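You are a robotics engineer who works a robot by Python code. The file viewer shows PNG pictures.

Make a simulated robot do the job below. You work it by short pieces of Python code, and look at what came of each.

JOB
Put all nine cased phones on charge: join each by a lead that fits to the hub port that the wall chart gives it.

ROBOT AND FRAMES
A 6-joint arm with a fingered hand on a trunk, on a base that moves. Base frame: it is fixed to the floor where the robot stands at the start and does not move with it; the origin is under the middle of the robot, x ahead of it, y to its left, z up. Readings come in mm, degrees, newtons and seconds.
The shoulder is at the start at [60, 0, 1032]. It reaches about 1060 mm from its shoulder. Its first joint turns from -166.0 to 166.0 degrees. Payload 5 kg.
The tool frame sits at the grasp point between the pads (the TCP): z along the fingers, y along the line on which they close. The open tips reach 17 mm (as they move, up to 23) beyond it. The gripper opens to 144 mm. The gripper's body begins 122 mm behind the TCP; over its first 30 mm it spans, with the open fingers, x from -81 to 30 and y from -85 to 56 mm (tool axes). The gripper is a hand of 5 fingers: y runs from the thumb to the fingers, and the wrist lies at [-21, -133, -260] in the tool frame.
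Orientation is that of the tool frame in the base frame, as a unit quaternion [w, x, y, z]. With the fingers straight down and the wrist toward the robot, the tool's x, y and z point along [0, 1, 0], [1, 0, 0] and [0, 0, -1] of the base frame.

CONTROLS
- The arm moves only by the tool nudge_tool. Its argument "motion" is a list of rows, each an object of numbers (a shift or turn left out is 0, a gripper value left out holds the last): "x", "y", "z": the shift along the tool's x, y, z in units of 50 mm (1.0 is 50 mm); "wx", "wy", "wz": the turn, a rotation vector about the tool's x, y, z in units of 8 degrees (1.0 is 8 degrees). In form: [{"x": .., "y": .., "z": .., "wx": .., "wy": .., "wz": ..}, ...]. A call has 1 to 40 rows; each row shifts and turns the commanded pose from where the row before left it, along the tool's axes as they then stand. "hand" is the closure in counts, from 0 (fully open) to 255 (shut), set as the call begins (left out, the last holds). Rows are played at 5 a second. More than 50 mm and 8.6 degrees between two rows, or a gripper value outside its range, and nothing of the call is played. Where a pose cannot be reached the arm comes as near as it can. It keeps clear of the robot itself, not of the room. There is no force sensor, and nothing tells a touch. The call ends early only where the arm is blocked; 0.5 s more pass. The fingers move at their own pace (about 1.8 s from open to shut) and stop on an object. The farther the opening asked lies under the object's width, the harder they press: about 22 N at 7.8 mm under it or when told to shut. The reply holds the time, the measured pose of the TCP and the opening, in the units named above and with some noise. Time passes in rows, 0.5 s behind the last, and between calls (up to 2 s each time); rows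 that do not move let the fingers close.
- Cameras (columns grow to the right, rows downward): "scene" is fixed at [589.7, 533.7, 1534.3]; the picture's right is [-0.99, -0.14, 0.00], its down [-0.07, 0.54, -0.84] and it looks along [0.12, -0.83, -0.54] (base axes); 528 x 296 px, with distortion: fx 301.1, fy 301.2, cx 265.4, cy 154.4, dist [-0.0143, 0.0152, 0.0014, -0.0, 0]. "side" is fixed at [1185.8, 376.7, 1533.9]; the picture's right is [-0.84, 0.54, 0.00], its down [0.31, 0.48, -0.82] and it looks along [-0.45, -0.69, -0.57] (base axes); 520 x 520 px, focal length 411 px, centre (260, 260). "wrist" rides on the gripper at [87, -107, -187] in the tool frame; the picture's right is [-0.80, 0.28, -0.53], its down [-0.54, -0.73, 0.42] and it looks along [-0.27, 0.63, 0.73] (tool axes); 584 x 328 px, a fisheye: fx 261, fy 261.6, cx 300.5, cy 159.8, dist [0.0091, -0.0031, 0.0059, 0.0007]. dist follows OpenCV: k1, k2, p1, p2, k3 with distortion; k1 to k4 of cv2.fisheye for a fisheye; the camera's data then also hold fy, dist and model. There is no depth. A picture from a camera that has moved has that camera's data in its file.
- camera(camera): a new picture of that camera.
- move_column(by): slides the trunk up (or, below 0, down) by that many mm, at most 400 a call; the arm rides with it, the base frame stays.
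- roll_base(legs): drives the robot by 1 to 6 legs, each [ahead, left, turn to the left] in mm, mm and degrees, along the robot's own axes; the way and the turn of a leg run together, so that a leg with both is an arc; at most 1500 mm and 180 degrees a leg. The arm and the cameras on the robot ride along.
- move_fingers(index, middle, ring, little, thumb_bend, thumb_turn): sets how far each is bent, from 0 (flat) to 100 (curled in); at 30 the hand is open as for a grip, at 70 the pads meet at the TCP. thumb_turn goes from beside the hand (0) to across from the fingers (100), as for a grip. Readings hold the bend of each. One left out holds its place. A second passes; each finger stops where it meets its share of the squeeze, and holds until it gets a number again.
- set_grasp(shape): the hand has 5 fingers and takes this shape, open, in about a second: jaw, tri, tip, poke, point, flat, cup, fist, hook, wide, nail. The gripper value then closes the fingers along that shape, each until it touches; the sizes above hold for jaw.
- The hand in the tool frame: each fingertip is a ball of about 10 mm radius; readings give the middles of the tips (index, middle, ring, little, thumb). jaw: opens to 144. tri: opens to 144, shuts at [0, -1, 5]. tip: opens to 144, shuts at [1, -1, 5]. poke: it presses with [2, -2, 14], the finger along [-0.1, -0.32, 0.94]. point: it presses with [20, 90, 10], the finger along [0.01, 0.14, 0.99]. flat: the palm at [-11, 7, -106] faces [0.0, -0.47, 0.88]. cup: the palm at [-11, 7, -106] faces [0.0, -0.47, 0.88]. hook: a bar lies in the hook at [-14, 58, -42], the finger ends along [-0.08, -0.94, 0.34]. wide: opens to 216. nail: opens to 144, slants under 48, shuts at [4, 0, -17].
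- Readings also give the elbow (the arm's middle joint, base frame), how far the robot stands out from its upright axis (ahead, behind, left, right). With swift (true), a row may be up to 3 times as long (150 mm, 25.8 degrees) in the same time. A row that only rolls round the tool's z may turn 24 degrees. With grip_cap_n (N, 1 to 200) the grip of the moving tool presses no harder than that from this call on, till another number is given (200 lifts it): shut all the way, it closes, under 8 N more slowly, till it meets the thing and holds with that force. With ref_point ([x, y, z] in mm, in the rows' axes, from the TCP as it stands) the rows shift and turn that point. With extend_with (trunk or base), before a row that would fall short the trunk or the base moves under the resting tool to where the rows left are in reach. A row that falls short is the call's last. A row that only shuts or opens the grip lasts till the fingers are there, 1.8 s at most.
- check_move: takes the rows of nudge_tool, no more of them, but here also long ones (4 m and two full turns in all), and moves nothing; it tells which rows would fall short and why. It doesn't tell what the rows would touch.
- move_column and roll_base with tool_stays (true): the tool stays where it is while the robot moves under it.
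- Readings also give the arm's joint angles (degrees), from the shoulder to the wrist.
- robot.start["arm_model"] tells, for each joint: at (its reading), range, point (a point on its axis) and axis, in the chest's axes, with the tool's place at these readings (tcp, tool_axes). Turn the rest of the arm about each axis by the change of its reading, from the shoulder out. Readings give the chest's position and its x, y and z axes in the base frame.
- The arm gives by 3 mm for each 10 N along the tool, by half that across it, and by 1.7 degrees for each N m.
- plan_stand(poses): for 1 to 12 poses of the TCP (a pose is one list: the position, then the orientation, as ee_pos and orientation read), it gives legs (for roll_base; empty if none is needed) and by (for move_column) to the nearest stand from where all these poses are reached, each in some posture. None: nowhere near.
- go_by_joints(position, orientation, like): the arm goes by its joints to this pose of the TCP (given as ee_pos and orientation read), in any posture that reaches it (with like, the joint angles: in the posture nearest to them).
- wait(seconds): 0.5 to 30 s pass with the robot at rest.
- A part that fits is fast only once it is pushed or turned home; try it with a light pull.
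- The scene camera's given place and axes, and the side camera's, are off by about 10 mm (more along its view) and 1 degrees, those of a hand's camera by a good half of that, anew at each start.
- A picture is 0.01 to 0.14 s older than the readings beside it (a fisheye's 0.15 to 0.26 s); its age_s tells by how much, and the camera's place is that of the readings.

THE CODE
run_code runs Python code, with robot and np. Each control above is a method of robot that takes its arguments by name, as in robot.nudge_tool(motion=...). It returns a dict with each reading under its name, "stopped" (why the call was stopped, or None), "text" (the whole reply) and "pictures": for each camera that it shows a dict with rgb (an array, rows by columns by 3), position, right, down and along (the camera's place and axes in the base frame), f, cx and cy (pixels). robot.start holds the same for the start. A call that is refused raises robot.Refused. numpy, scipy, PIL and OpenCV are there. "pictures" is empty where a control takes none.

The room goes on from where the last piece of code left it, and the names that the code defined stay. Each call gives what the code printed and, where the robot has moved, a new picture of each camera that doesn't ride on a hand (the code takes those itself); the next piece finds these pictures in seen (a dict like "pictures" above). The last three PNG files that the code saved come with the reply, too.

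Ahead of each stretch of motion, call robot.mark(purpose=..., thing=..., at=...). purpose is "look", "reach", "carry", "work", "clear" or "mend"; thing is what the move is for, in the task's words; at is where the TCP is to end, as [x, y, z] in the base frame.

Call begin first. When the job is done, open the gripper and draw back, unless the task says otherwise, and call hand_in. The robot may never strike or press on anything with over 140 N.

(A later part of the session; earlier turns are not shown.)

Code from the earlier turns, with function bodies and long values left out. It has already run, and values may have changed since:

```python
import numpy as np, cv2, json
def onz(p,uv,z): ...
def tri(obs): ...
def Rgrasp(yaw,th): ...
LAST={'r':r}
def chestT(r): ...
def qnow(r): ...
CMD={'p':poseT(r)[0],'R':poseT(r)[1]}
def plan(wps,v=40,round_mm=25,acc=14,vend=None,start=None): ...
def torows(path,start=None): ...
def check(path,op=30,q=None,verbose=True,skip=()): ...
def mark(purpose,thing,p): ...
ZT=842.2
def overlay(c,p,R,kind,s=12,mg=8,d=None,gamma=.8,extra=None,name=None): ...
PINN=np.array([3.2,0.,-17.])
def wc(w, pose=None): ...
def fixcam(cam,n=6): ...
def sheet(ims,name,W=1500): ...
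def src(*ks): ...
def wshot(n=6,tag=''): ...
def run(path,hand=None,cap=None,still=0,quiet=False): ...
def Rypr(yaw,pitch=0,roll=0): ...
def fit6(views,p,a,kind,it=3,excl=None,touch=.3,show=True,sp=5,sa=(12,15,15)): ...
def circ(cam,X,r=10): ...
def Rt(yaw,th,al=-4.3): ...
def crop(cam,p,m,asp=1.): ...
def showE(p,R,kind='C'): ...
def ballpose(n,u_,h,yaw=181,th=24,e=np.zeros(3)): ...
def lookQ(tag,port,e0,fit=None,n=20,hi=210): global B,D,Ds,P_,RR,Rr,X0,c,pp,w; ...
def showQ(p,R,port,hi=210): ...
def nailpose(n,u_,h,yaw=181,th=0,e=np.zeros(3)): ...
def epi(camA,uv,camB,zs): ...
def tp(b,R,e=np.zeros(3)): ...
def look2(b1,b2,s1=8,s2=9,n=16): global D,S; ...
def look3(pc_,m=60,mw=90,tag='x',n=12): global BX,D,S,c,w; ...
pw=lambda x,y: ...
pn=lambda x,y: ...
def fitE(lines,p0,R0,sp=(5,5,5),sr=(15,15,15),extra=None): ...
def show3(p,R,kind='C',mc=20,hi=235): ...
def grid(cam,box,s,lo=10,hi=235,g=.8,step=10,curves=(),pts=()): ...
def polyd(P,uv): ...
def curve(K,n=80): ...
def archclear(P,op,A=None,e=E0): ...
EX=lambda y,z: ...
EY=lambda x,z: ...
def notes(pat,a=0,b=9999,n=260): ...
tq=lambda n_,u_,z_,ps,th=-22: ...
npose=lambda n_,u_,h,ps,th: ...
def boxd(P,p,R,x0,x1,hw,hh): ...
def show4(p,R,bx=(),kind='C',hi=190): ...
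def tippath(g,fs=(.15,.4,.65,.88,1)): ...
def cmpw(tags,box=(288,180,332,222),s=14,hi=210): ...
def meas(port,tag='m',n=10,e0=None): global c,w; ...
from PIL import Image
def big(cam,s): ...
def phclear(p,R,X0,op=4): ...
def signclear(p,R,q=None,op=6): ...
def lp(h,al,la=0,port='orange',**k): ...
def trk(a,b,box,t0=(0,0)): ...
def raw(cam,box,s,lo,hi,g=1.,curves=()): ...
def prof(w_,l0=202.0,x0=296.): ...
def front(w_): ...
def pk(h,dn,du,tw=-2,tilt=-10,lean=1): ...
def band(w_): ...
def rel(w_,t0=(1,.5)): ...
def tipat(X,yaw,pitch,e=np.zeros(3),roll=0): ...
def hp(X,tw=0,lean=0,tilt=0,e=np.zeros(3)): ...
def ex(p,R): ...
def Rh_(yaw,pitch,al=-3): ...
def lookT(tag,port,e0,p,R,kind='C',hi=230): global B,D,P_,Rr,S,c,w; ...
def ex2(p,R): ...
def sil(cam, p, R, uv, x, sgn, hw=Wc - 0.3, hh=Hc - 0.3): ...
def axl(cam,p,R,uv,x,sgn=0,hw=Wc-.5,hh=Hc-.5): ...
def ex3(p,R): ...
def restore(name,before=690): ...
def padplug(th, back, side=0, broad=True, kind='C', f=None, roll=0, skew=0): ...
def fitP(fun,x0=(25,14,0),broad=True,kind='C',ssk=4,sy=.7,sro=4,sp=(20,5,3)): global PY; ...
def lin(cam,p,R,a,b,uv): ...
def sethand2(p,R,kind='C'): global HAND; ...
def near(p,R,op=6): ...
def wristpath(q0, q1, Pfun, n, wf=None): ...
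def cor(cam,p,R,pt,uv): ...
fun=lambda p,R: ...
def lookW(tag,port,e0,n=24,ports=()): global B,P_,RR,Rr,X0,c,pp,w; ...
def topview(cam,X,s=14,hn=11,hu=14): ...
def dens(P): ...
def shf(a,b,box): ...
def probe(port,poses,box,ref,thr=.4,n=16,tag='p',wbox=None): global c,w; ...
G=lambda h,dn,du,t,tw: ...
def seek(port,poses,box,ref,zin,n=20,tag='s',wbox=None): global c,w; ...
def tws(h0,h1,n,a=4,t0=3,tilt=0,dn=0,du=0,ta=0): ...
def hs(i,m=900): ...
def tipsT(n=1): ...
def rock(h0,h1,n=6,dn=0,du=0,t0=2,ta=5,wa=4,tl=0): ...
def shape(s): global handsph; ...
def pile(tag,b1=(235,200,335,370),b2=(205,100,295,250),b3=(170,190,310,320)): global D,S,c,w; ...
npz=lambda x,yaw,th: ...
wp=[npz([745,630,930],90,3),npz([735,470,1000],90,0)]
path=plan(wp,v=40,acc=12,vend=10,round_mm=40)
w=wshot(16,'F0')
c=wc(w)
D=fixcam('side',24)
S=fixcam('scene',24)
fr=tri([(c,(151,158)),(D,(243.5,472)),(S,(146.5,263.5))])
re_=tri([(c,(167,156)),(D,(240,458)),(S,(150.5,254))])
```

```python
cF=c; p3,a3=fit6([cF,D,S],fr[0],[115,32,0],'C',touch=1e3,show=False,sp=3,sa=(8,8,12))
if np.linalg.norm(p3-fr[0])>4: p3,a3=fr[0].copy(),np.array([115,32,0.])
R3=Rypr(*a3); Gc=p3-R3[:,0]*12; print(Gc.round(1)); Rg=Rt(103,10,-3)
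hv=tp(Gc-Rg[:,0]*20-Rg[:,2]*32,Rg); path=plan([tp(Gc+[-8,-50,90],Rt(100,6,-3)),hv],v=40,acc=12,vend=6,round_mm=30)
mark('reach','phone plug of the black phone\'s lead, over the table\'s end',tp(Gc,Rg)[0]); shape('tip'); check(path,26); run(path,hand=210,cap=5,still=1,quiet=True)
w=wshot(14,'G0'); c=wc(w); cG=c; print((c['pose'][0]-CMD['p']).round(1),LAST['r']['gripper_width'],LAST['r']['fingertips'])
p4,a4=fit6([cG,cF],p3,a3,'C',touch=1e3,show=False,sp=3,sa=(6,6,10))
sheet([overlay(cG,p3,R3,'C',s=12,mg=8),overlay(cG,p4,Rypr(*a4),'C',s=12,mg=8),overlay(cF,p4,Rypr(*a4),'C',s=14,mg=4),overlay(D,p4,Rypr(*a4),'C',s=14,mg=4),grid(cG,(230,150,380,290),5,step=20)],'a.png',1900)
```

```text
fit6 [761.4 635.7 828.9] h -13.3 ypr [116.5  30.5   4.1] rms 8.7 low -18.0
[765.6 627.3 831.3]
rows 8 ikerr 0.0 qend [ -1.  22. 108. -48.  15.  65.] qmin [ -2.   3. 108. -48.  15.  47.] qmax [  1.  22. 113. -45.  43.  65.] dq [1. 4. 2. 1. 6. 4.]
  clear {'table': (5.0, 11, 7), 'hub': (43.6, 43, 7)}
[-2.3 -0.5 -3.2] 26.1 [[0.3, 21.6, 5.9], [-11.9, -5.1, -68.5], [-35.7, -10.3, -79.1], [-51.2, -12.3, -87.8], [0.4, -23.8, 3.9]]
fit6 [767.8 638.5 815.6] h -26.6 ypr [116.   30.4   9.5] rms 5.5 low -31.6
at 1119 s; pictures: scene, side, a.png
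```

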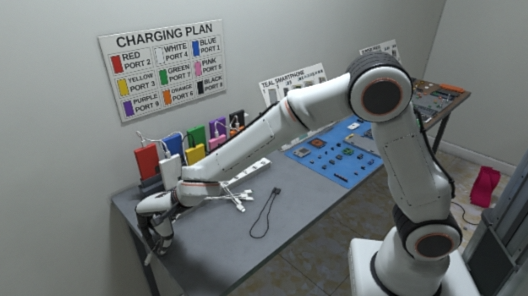

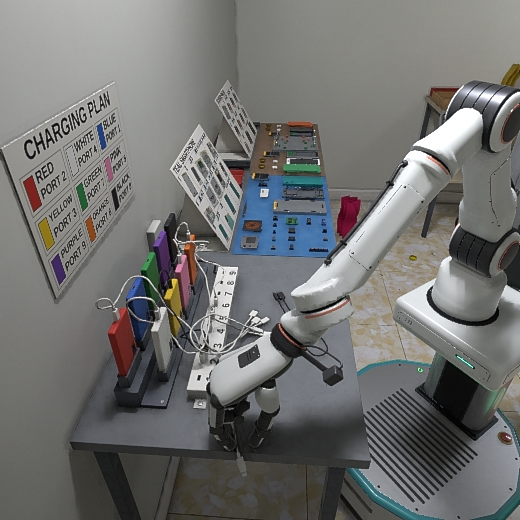

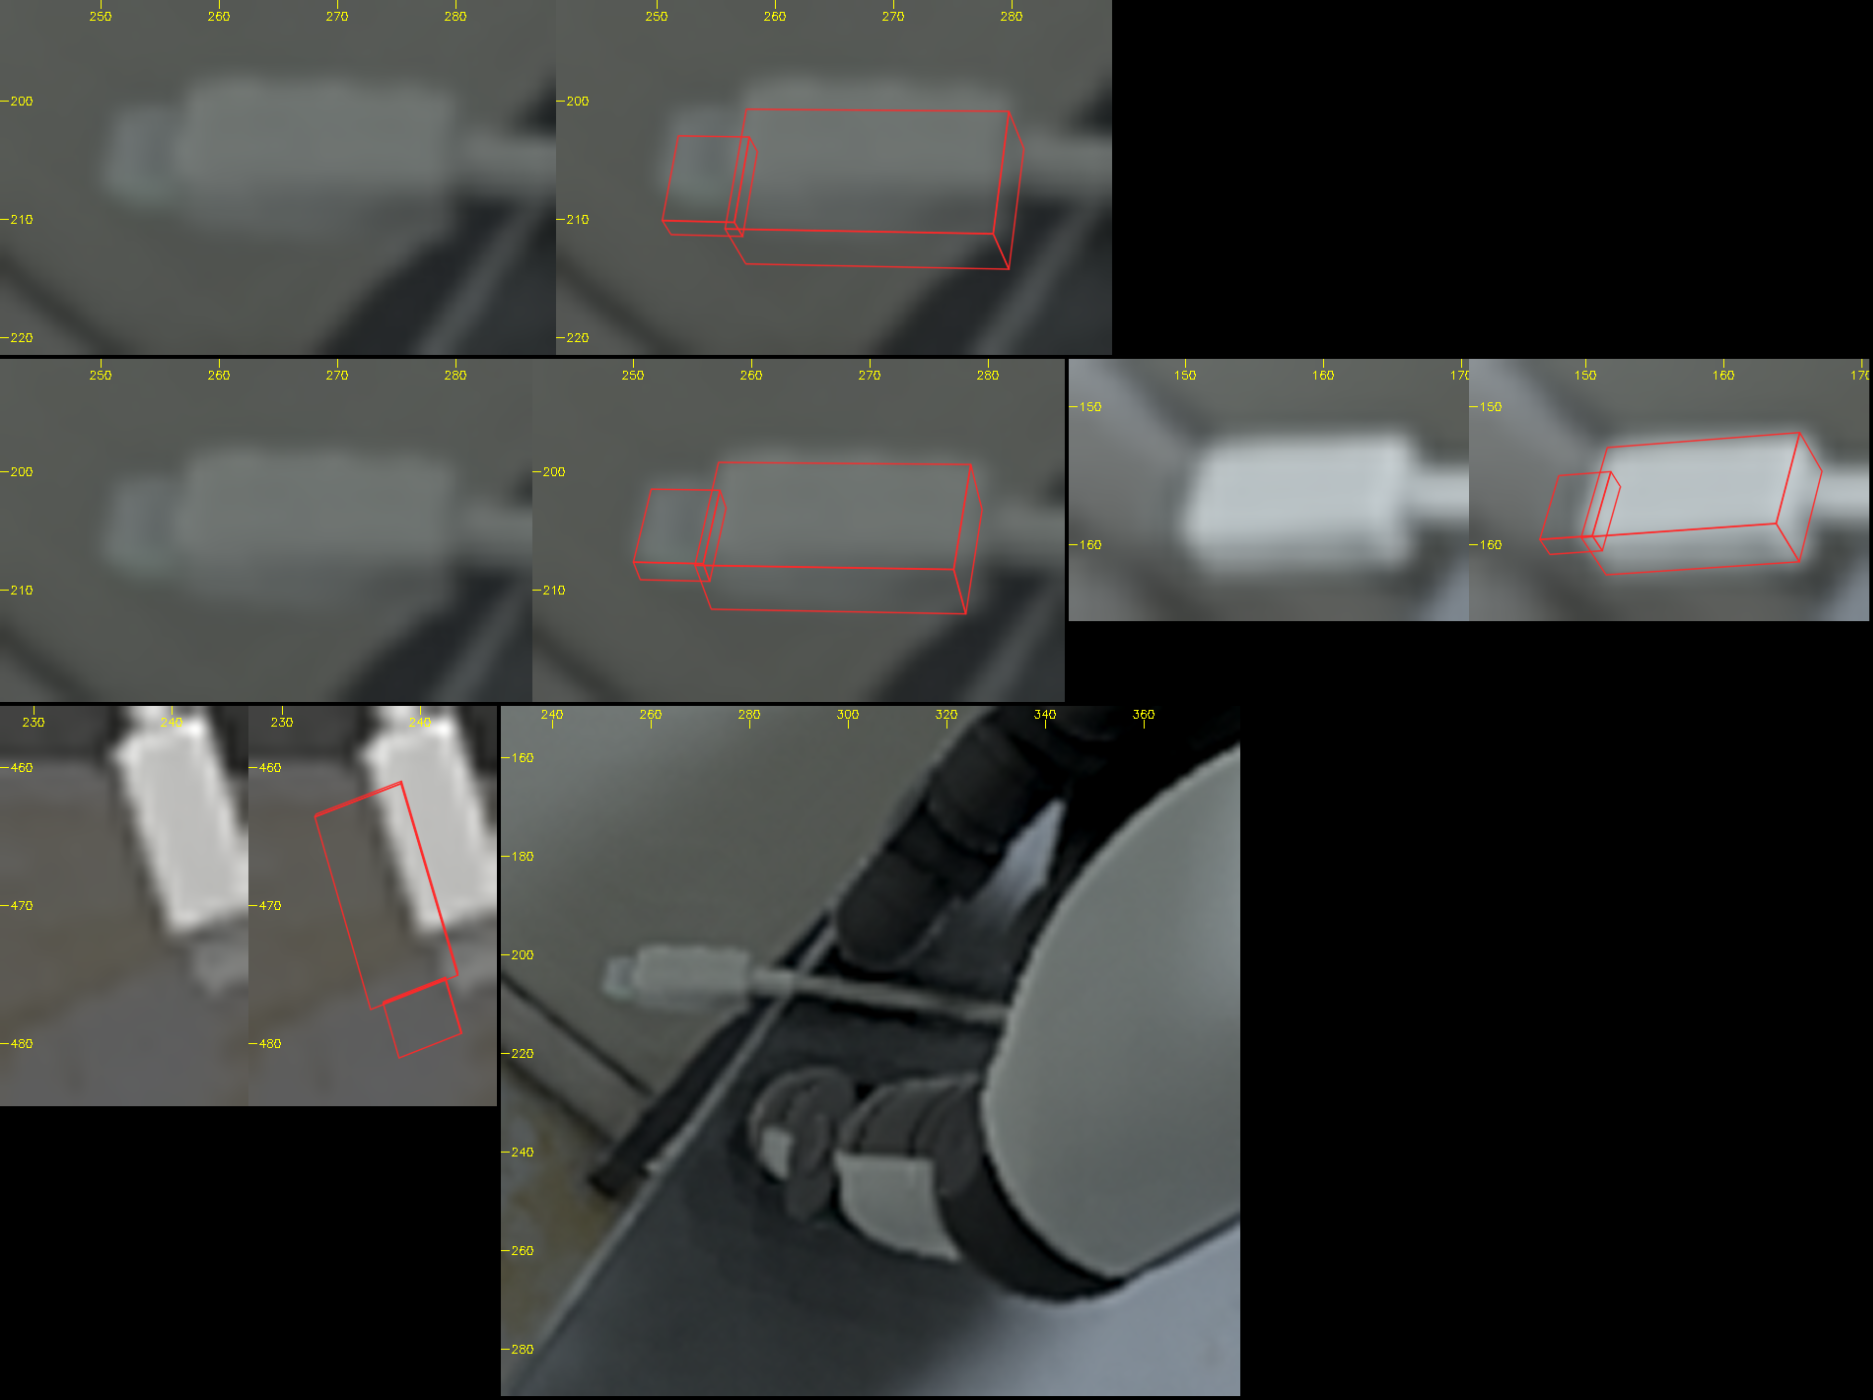

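```python
D2=fixcam('side',24); S2=fixcam('scene',24); P_,Rr=cG['pose']; f=np.array(LAST['r']['fingertips']); B=f[[0,4]]@Rr.T+P_
print('edge',onz(cG,[(270,231),(289,206),(296,192),(250,259)],ZT).round(1).tolist(),'cable',onz(cG,[(287,205.4),(300,207),(320,210)],ZT+2).round(1).tolist())
print('edgeD',onz(D2,[(200,450),(237,452),(300,455.5)],ZT).round(1).tolist(),'edgeF',onz(cF,[(176,152),(170,162),(140,206)],ZT).round(1).tolist())
p5,a5=fit6([cG,D2],p3,[116,30,8],'C',touch=1e3,show=False,sp=3,sa=(3,3,6))
sheet([grid(D2,(215,415,280,482),13,step=10,curves=[circ(D2,B[0]),circ(D2,B[1])]),overlay(cG,p5,Rypr(*a5),'C',s=10,mg=6),overlay(D2,p5,Rypr(*a5),'C',s=14,mg=4),grid(S2,(135,225,185,272),14,step=10,curves=[circ(S2,B[0]),circ(S2,B[1]),np.array([p5,p5-23*Rypr(*a5)[:,0]])])],'a.png',1900)
```

```text
edge [[739.8, 613.7, 842.2], [774.5, 612.4, 842.2], [793.5, 614.7, 842.2], [706.3, 613.9, 842.2]] cable [[772.4, 614.5, 844.2], [780.2, 602.9, 844.2], [792.2, 583.7, 844.2]]
edgeD [[840.8, 610.3, 842.2], [774.5, 609.9, 842.2], [662.7, 609.5, 842.2]] edgeF [[784.5, 609.7, 842.2], [766.8, 608.1, 842.2], [693.3, 607.7, 842.2]]
fit6 [760.7 637.8 829.8] h -12.4 ypr [116.8  31.4  13.2] rms 5.6 low -17.7
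at 1119 s; pictures: a.png
```

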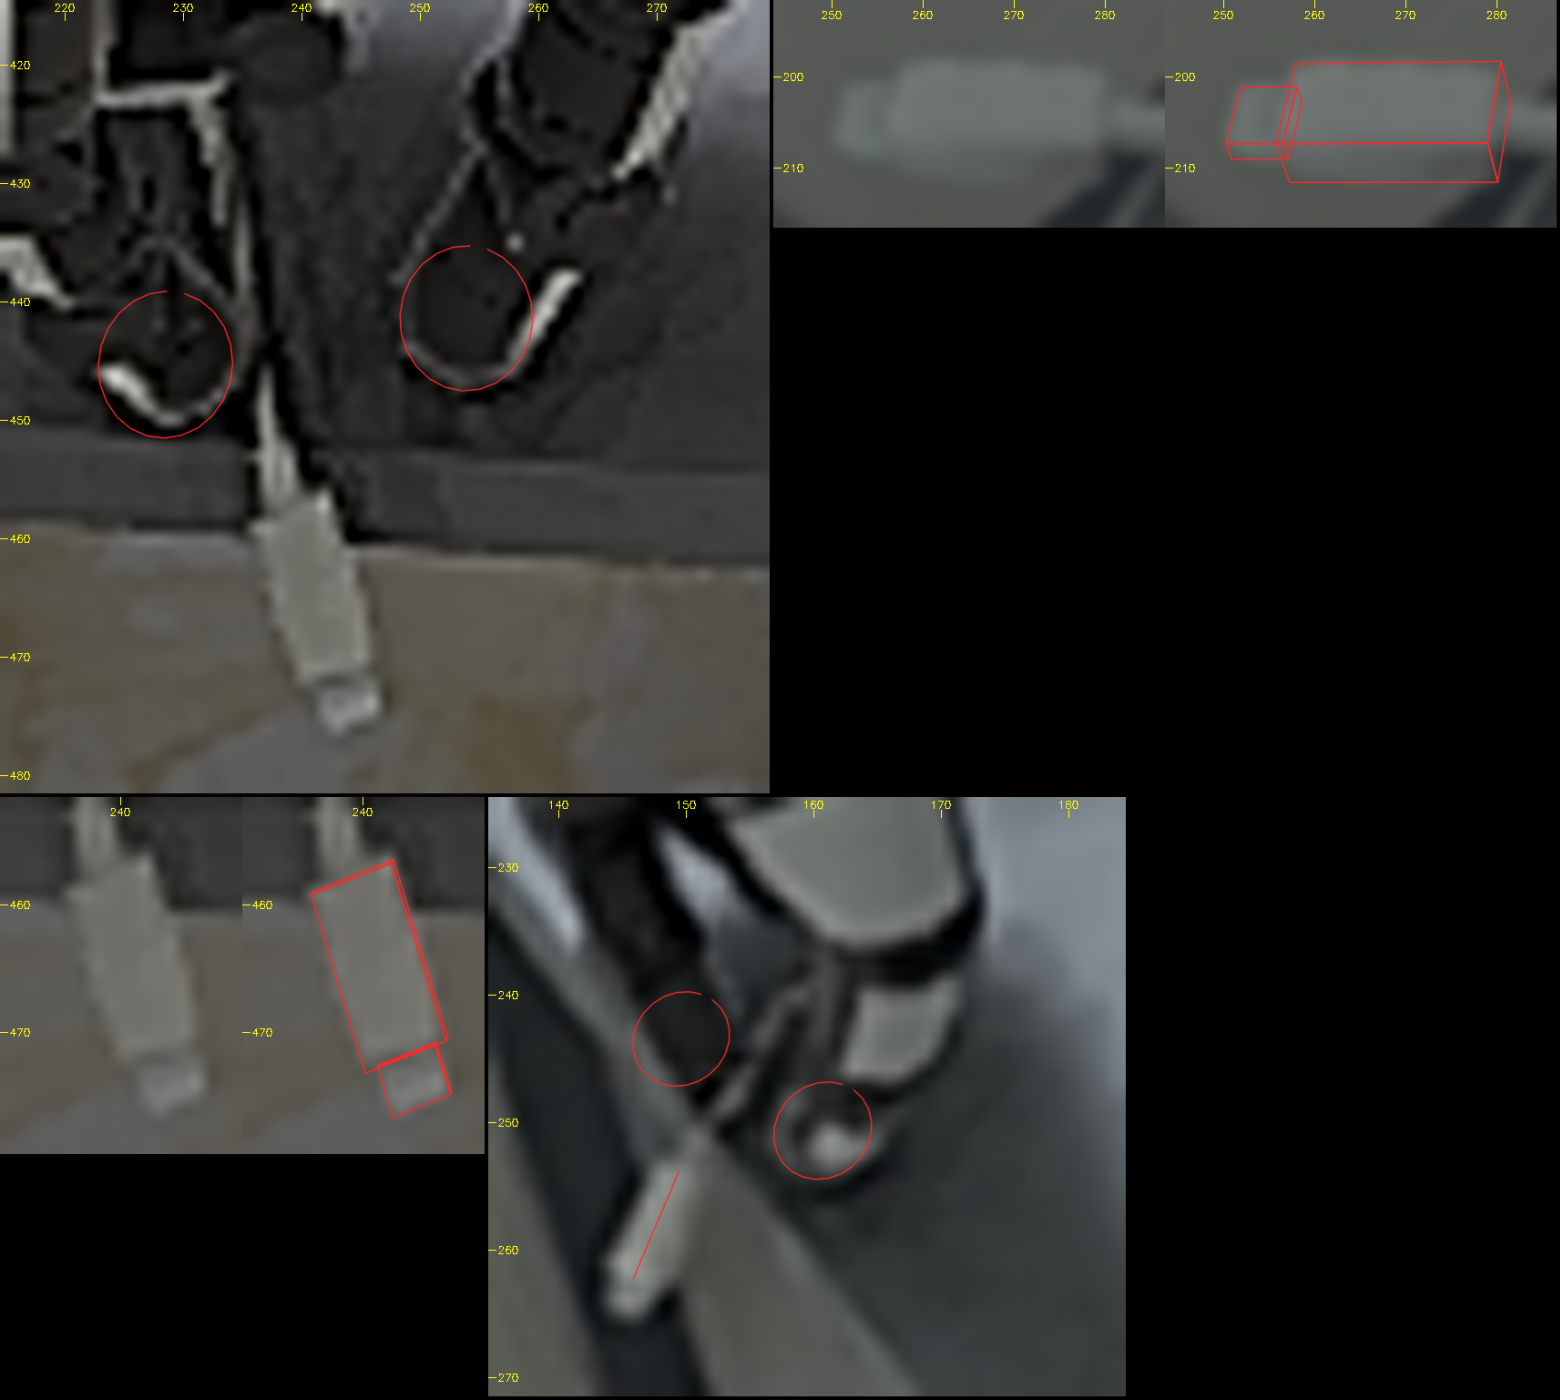

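```python
R5=Rypr(116.8,31.4,10); Gc=p5-R5[:,0]*11.5+[0,0,-.5]; e=np.array([-2.1,-.5,-2.8]); Rg=Rt(105,10,2.5); g=tp(Gc,Rg,e)
path=plan([(g[0]+[0,2,20],Rg),(g[0]+[0,1,6],Rg),g],v=14,acc=7,vend=3,round_mm=5); check(path,22)
run(path,hand=217,still=1,quiet=True); w1=wshot(10,'G1'); c1=wc(w1); D1=fixcam('side',16); f=np.array(LAST['r']['fingertips']); B1=f[[0,4]]@c1['pose'][1].T+c1['pose'][0]; print((c1['pose'][0]-CMD['p']).round(1),((B1-p5)@R5).round(1).tolist())
m1=((B1-p5)@R5).mean(0)
if abs(m1[2])<1.6:
    run([],hand=255,cap=3,still=4,quiet=True); run([],cap=12,still=1,quiet=True)
w=wshot(14,'G2'); c=wc(w); D=fixcam('side',16); P_,Rr=c['pose']; f=np.array(LAST['r']['fingertips']); B=f[[0,4]]@Rr.T+P_; print(LAST['r']['gripper_width'],f[0],f[4],((B-p5)@R5).round(1).tolist())
sheet([overlay(c1,p5,R5,'C',s=10,mg=14),overlay(c,p5,R5,'C',s=10,mg=14),overlay(D1,p5,R5,'C',s=12,mg=14,extra=[circ(D1,b) for b in B1]),overlay(D,p5,R5,'C',s=12,mg=14,extra=[circ(D,b) for b in B])],'a.png',1900)
```

```text
rows 6 ikerr 0.0 qend [ -2.  28. 101. -25.  20.  40.] qmin [ -2.  23. 100. -42.  16.  38.] qmax [ -1.  28. 107. -24.  21.  59.] dq [ 0.  1.  3.  9.  3. 11.]
  clear {'table': (-2.8, 11, 5), 'hub': (46.1, 43, 0)}
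[-2.6 -1.  -3.2] [[-14.0, -21.9, -1.2], [-9.2, 21.2, -0.7]]
9.1 [ 1.6 12.1  5.8] [  1.1 -16.3   4.1] [[-12.1, -12.5, -1.2], [-9.7, 15.9, -1.2]]
at 1123 s; pictures: scene, side, a.png
```

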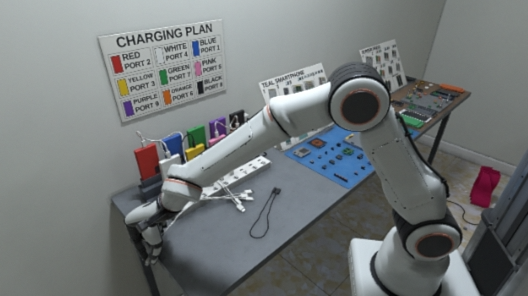

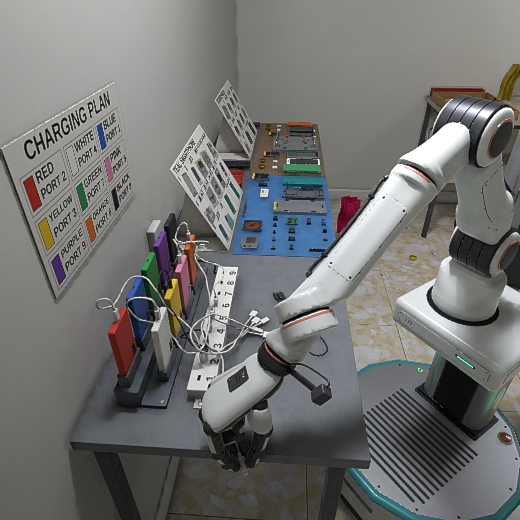

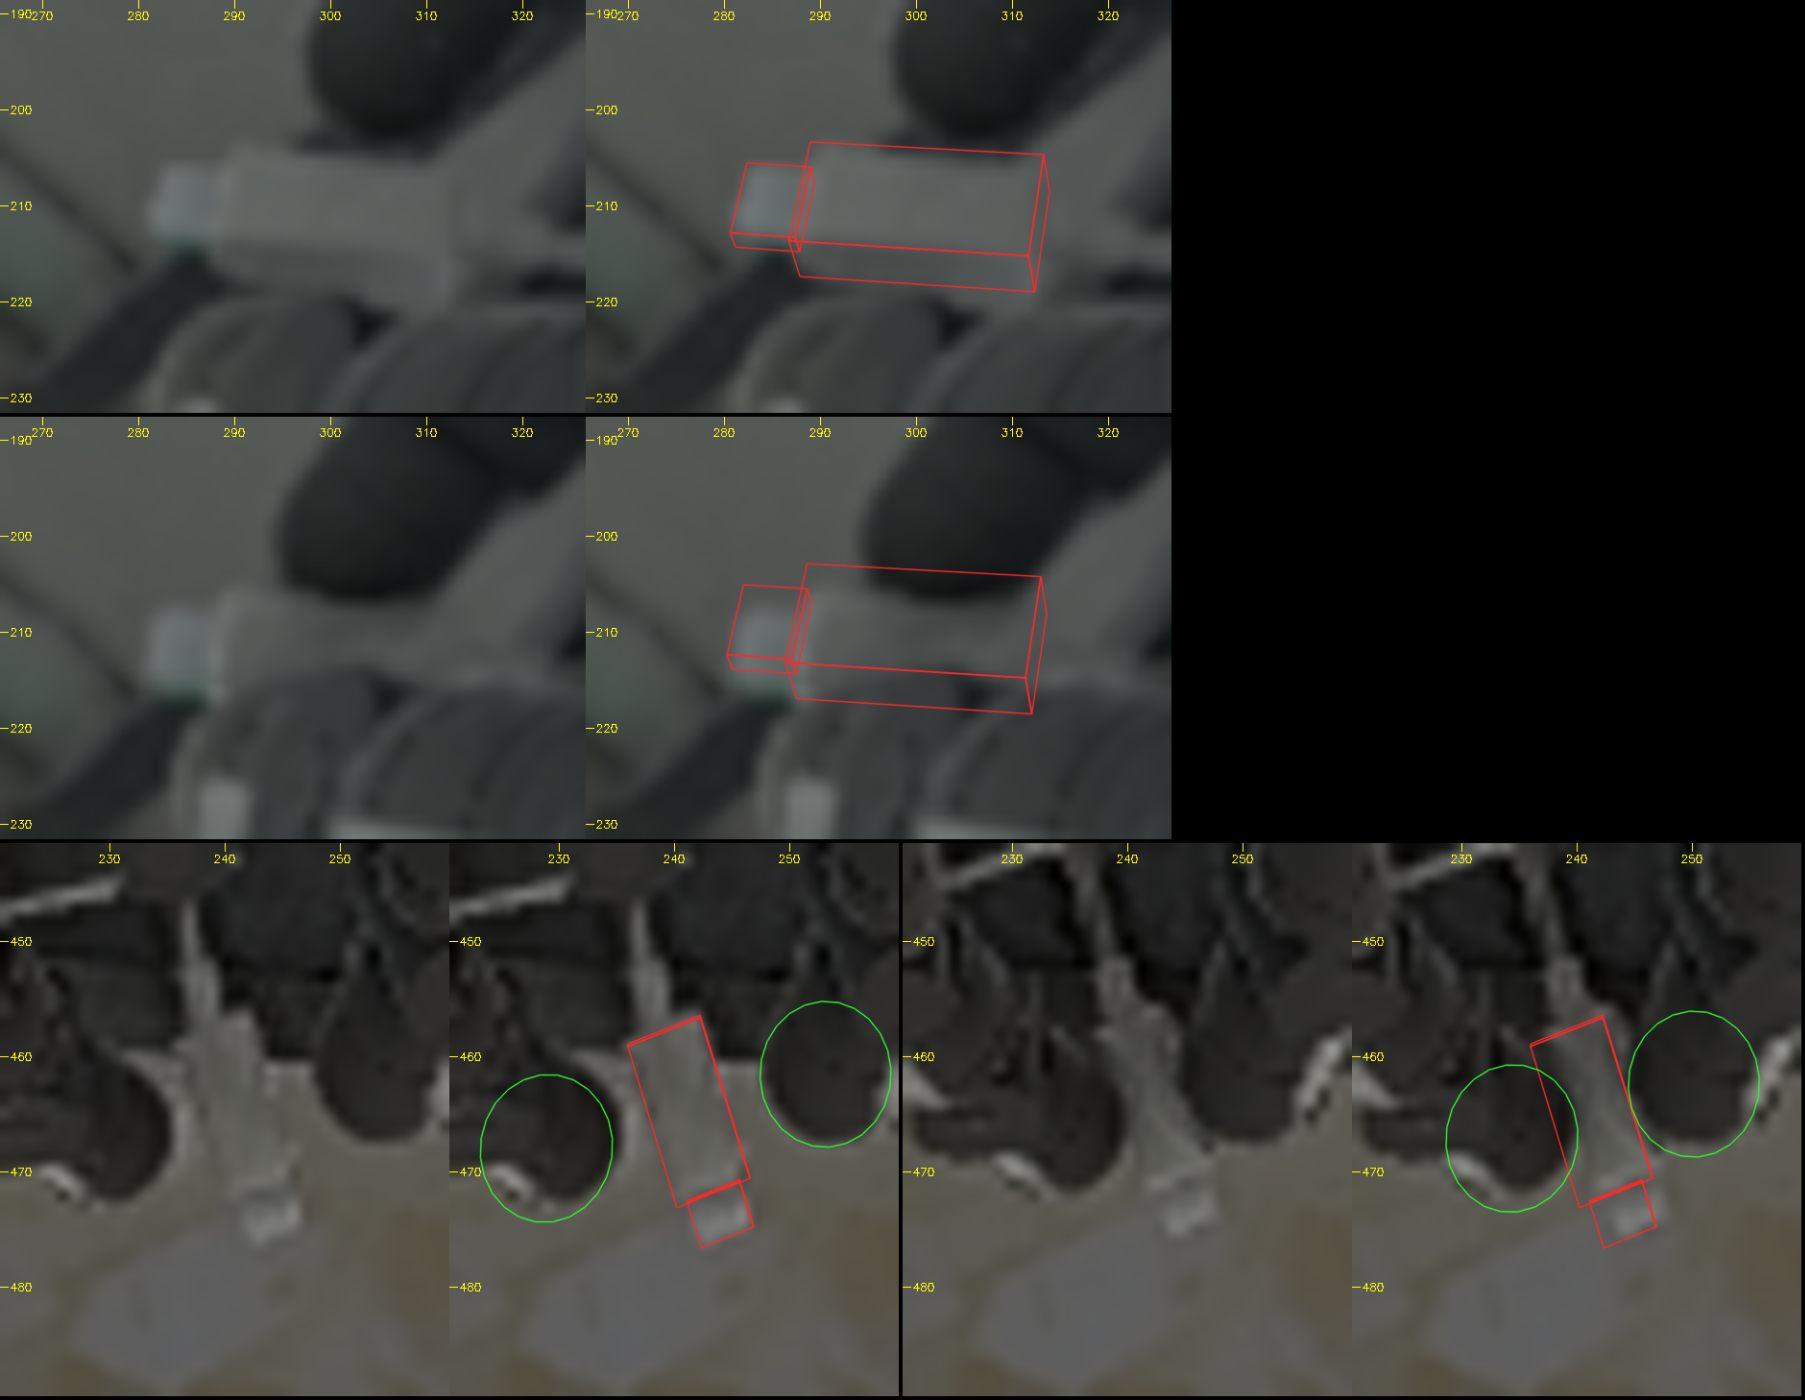

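```python
D=fixcam('side',40); S=fixcam('scene',40)
sheet([grid(D,(180,300,285,375),17,30,255,1.3,step=5)],'a.png',1960)
sheet([grid(S,(175,160,265,220),14,30,255,1.2,step=5),grid(TGS if False else S2,(175,160,265,220),7,30,255,1.2,step=10)],'b.png',1960)
```

```text
at 1123 s; pictures: a.png, b.png
```

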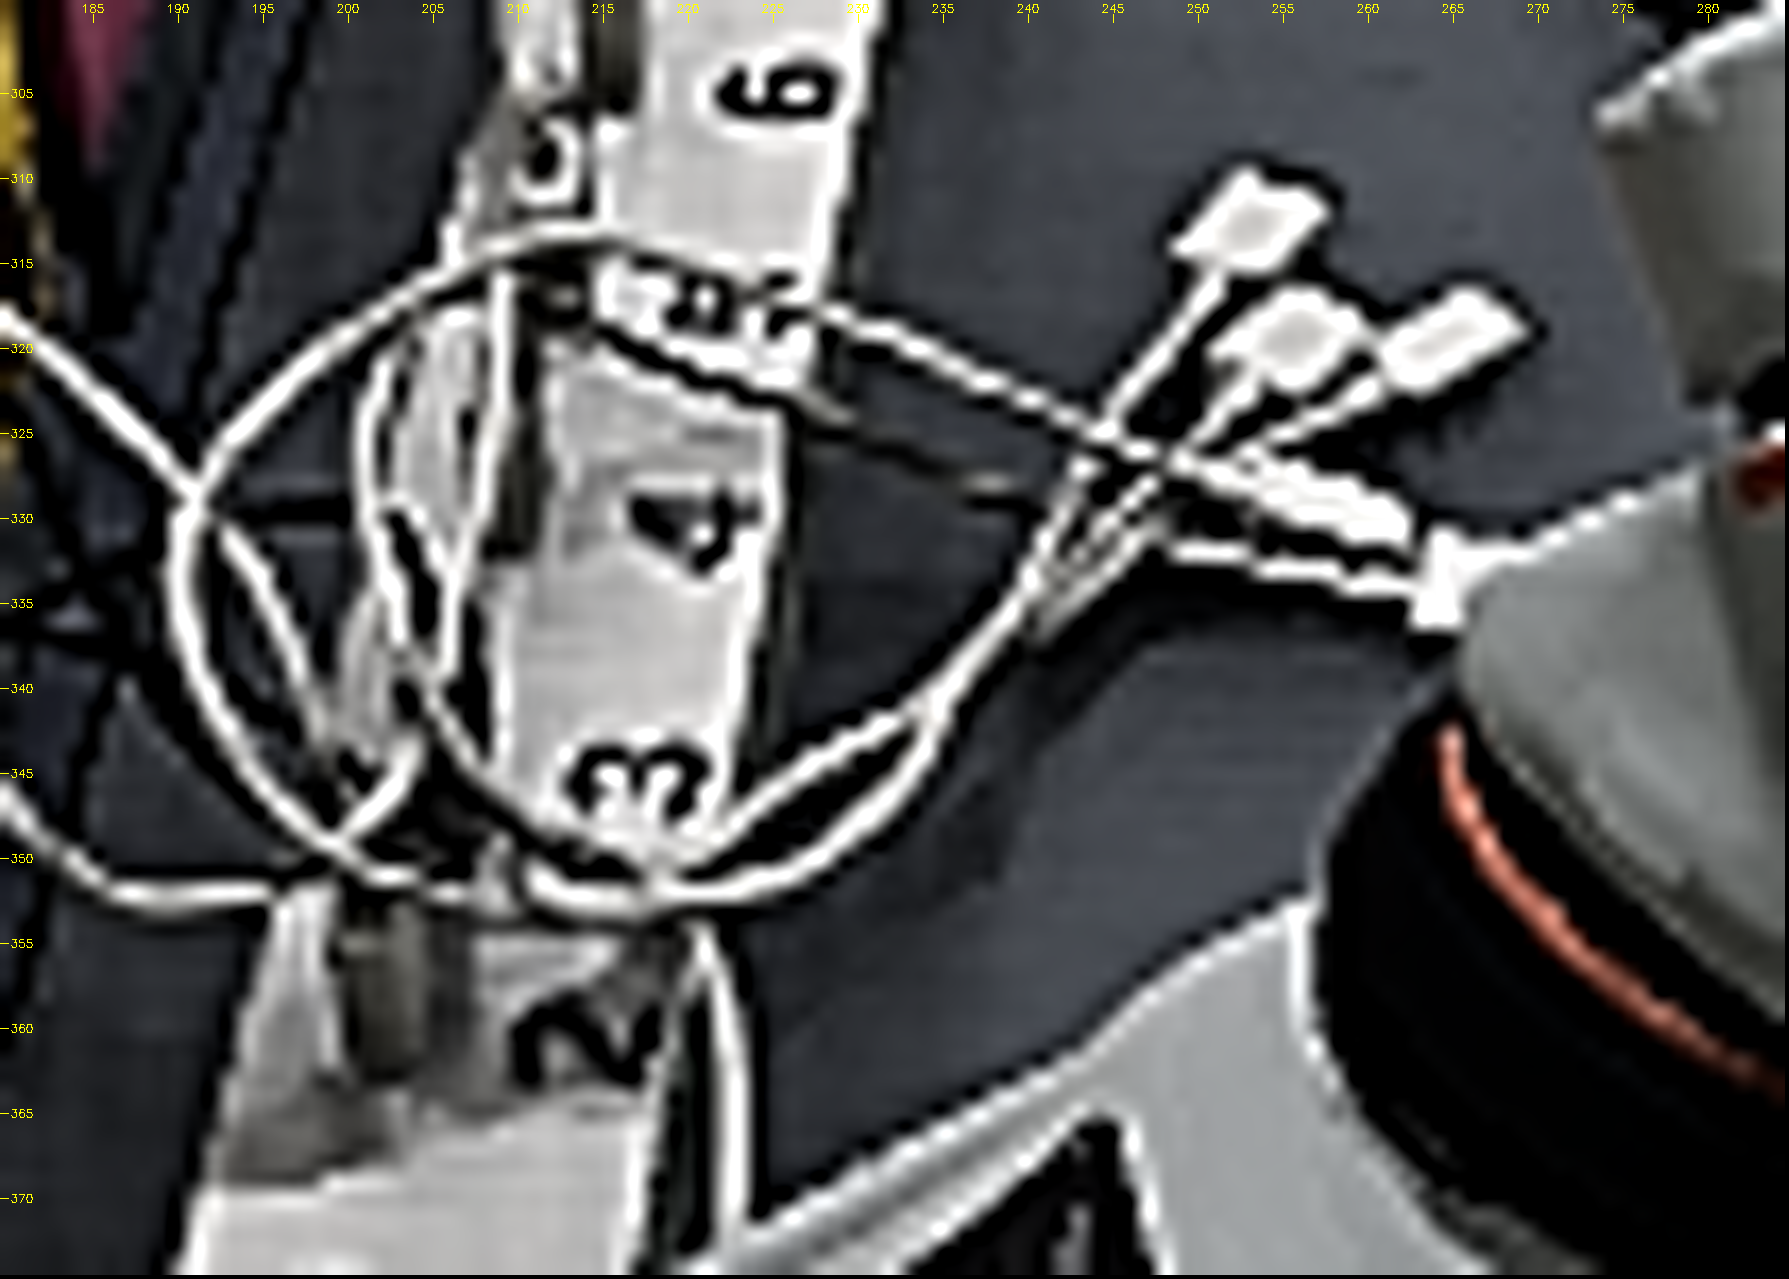

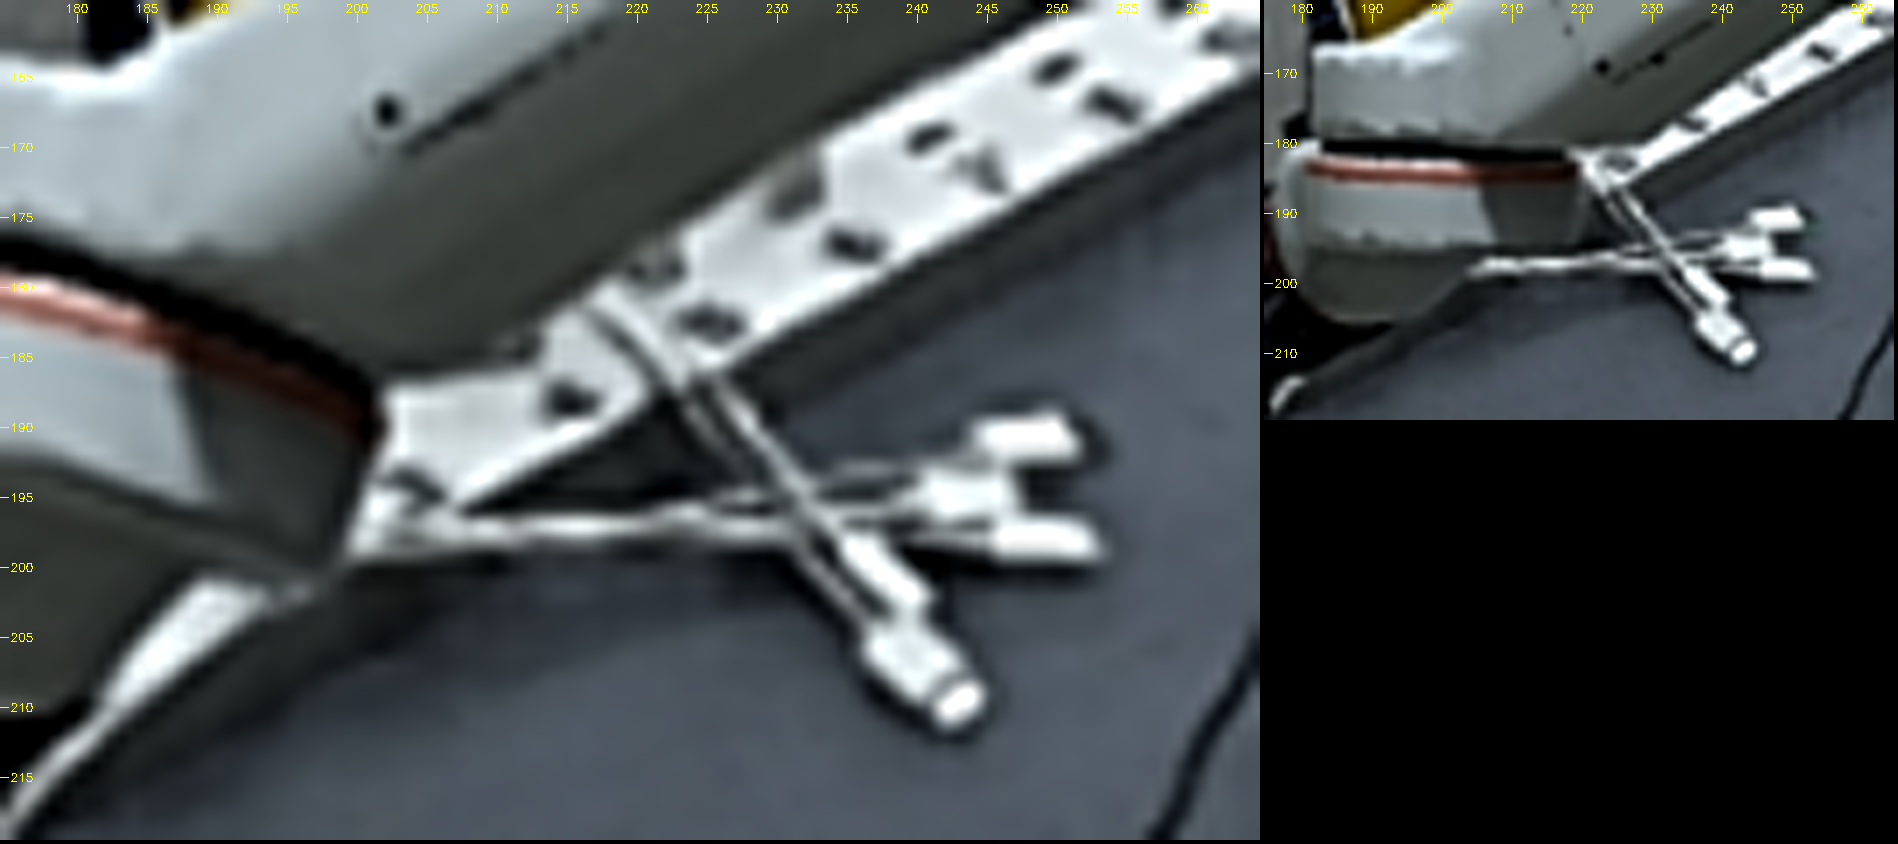

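```python
print('room corner',onz(cF,[(74,106),(8,178)],0).round(0).tolist(),'robot',LAST['r']['chest position'],chestT(LAST['r'])[0].round(0))
wp=[tp([762,642,846],Rt(105,8,2)),tp([745,700,872],Rt(104,0,0)),tp([705,790,905],Rt(104,-12,0))]
path=plan(wp,v=18,acc=6,vend=8,round_mm=20); e_,wo,qs=check(path,10); print(qs[::2].round(0)); t=robot.check_move(motion=torows(path))['text']; print(t[:200])
if 'every row' in t and np.abs(np.diff(qs,axis=0)).max()<25:
    mark('carry','phone plug of the black phone\'s lead: draw its lead out of the others',wp[-1][0]); run(path,still=2,quiet=True)
    w=wshot(10,'G3'); c=wc(w); D=fixcam('side',20); print(LAST['r']['gripper_width'],LAST['r']['fingertips'][0],LAST['r']['fingertips'][4],qnow(LAST['r']))
    sheet([grid(D,(180,300,310,470),7,30,255,1.1,step=10),grid(c,(265,185,335,240),10,step=10)],'a.png',1960)
```

```text
room corner [[1078.0, 1328.0, 0.0], [603.0, 1333.0, 0.0]] robot [249.9, 0.7, 1031.8] [ 198.  152. 1032.]
rows 13 ikerr 0.0 qend [-25.  45.  62. -60.  71.  41.] qmin [-25.  28.  62. -60.  21.  41.] qmax [ -3.  45. 100. -28.  71.  54.] dq [2. 3. 5. 6. 5. 4.]
  clear {'table': (3.3, 11, 0), 'hub': (59.2, 43, 0)}
[[ -3.  28. 100. -28.  21.  42.]
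 [ -7.  28.  97. -39.  27.  50.]
 [-11.  30.  92. -47.  36.  53.]
 [-16.  33.  85. -51.  45.  53.]
 [-19.  37.  78. -54.  54.  49.]
 [-23.  42.  68. -57.  64.  45.]
 [-25.  45.  62. -60.  71.  41.]]
every row is in reach
fingertips at the last pose, as now bent (base frame): [[1050.0, 196.0, 899.0], [1036.0, 207.0, 986.0], [1025.0, 189.0, 1001.0], [1018.0, 177.0, 1012.0], [1023.0, 207.0, 902.0]]
8.4 [1.3, 13.4, 6.5] [1.1, -16.3, 4.1] [-24.8  45.   62.9 -59.5  70.   41.2]
at 1127 s; pictures: scene, side, a.png
```

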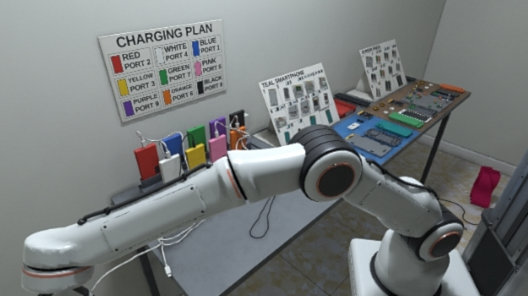

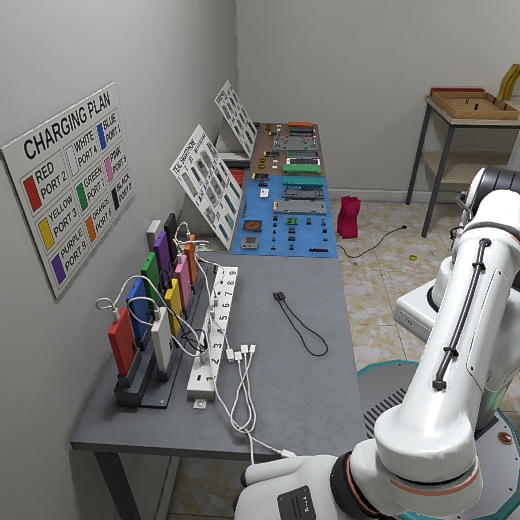

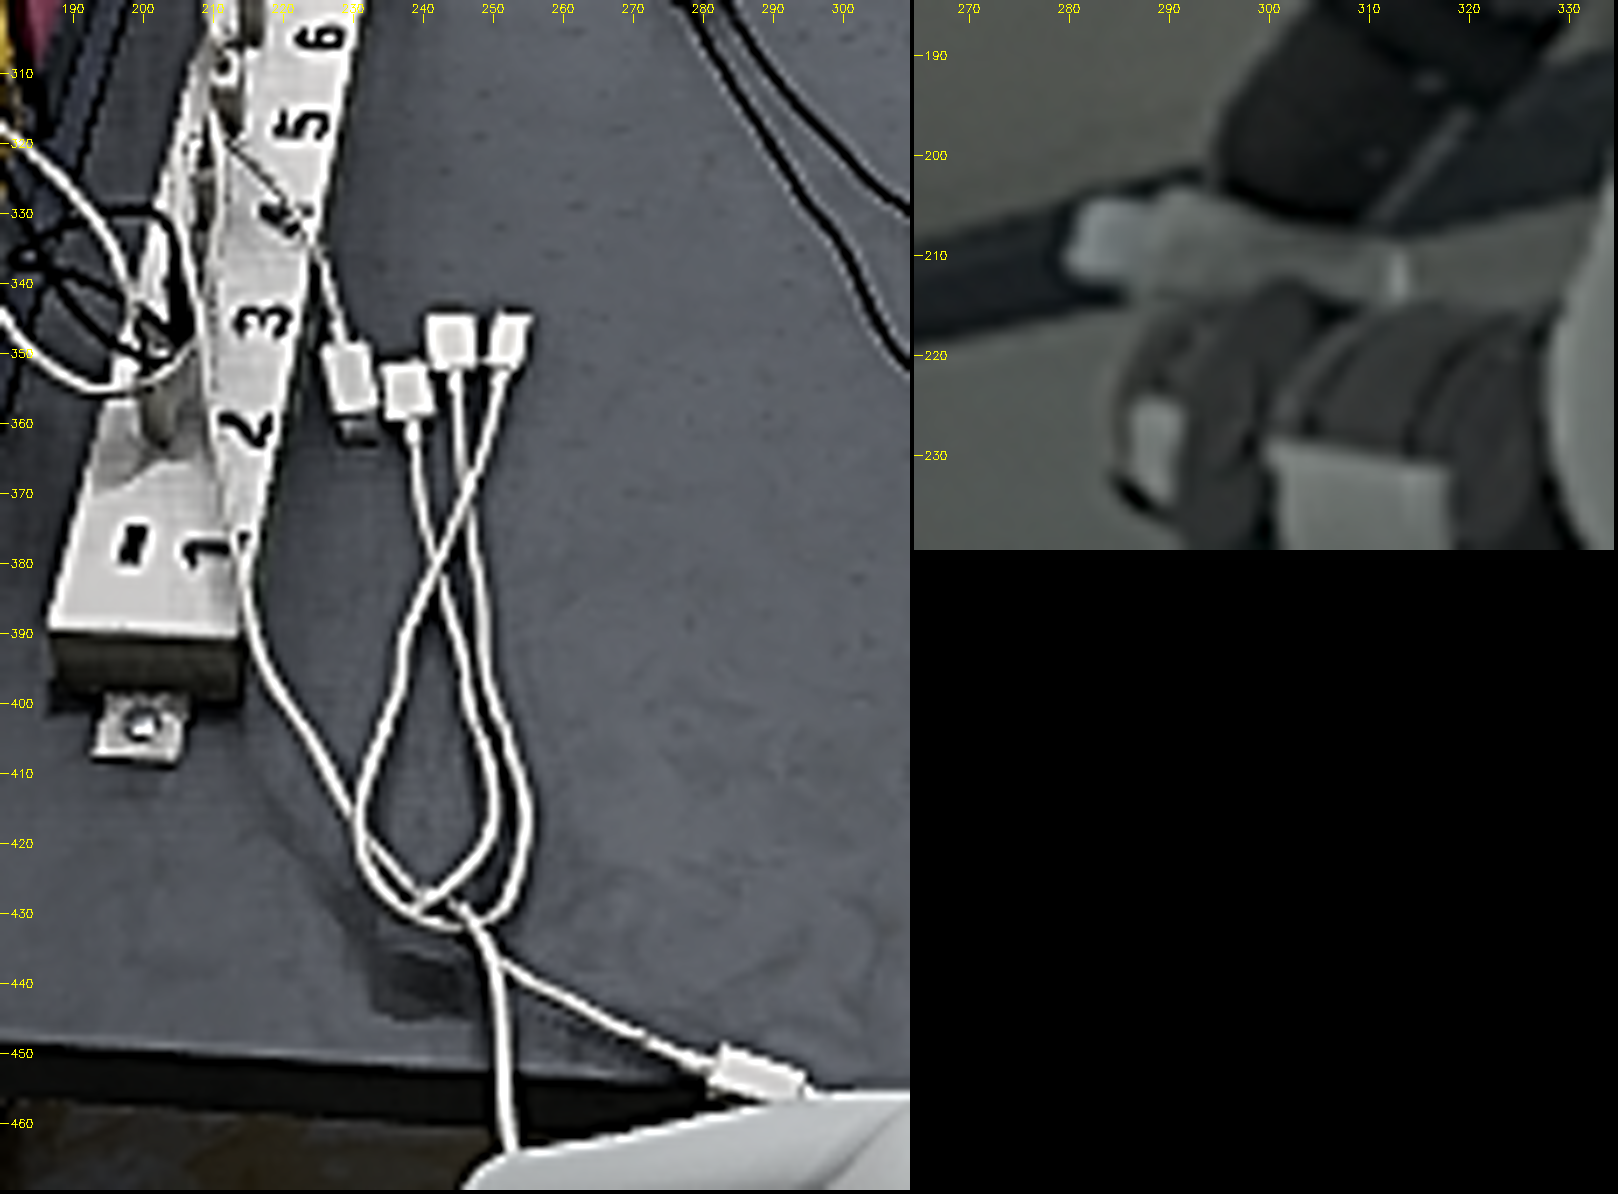

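```python
D=fixcam('side',60); S=fixcam('scene',60); w=wshot(20,'G4'); c=wc(w)
sheet([grid(D,(226,405,264,445),24,20,255,1.,step=5),grid(S,(145,222,200,282),16,10,255,1.,step=5)],'a.png',1960)
sheet([grid(D,(192,300,236,370),14,20,255,1.3,step=5),cv2.resize(np.clip(255*(w['avg']/255.)**.8,0,255).astype(np.uint8),None,fx=2.2,fy=2.2,interpolation=cv2.INTER_CUBIC)],'b.png',1960)
```

```text
at 1127 s; pictures: a.png, b.png
```

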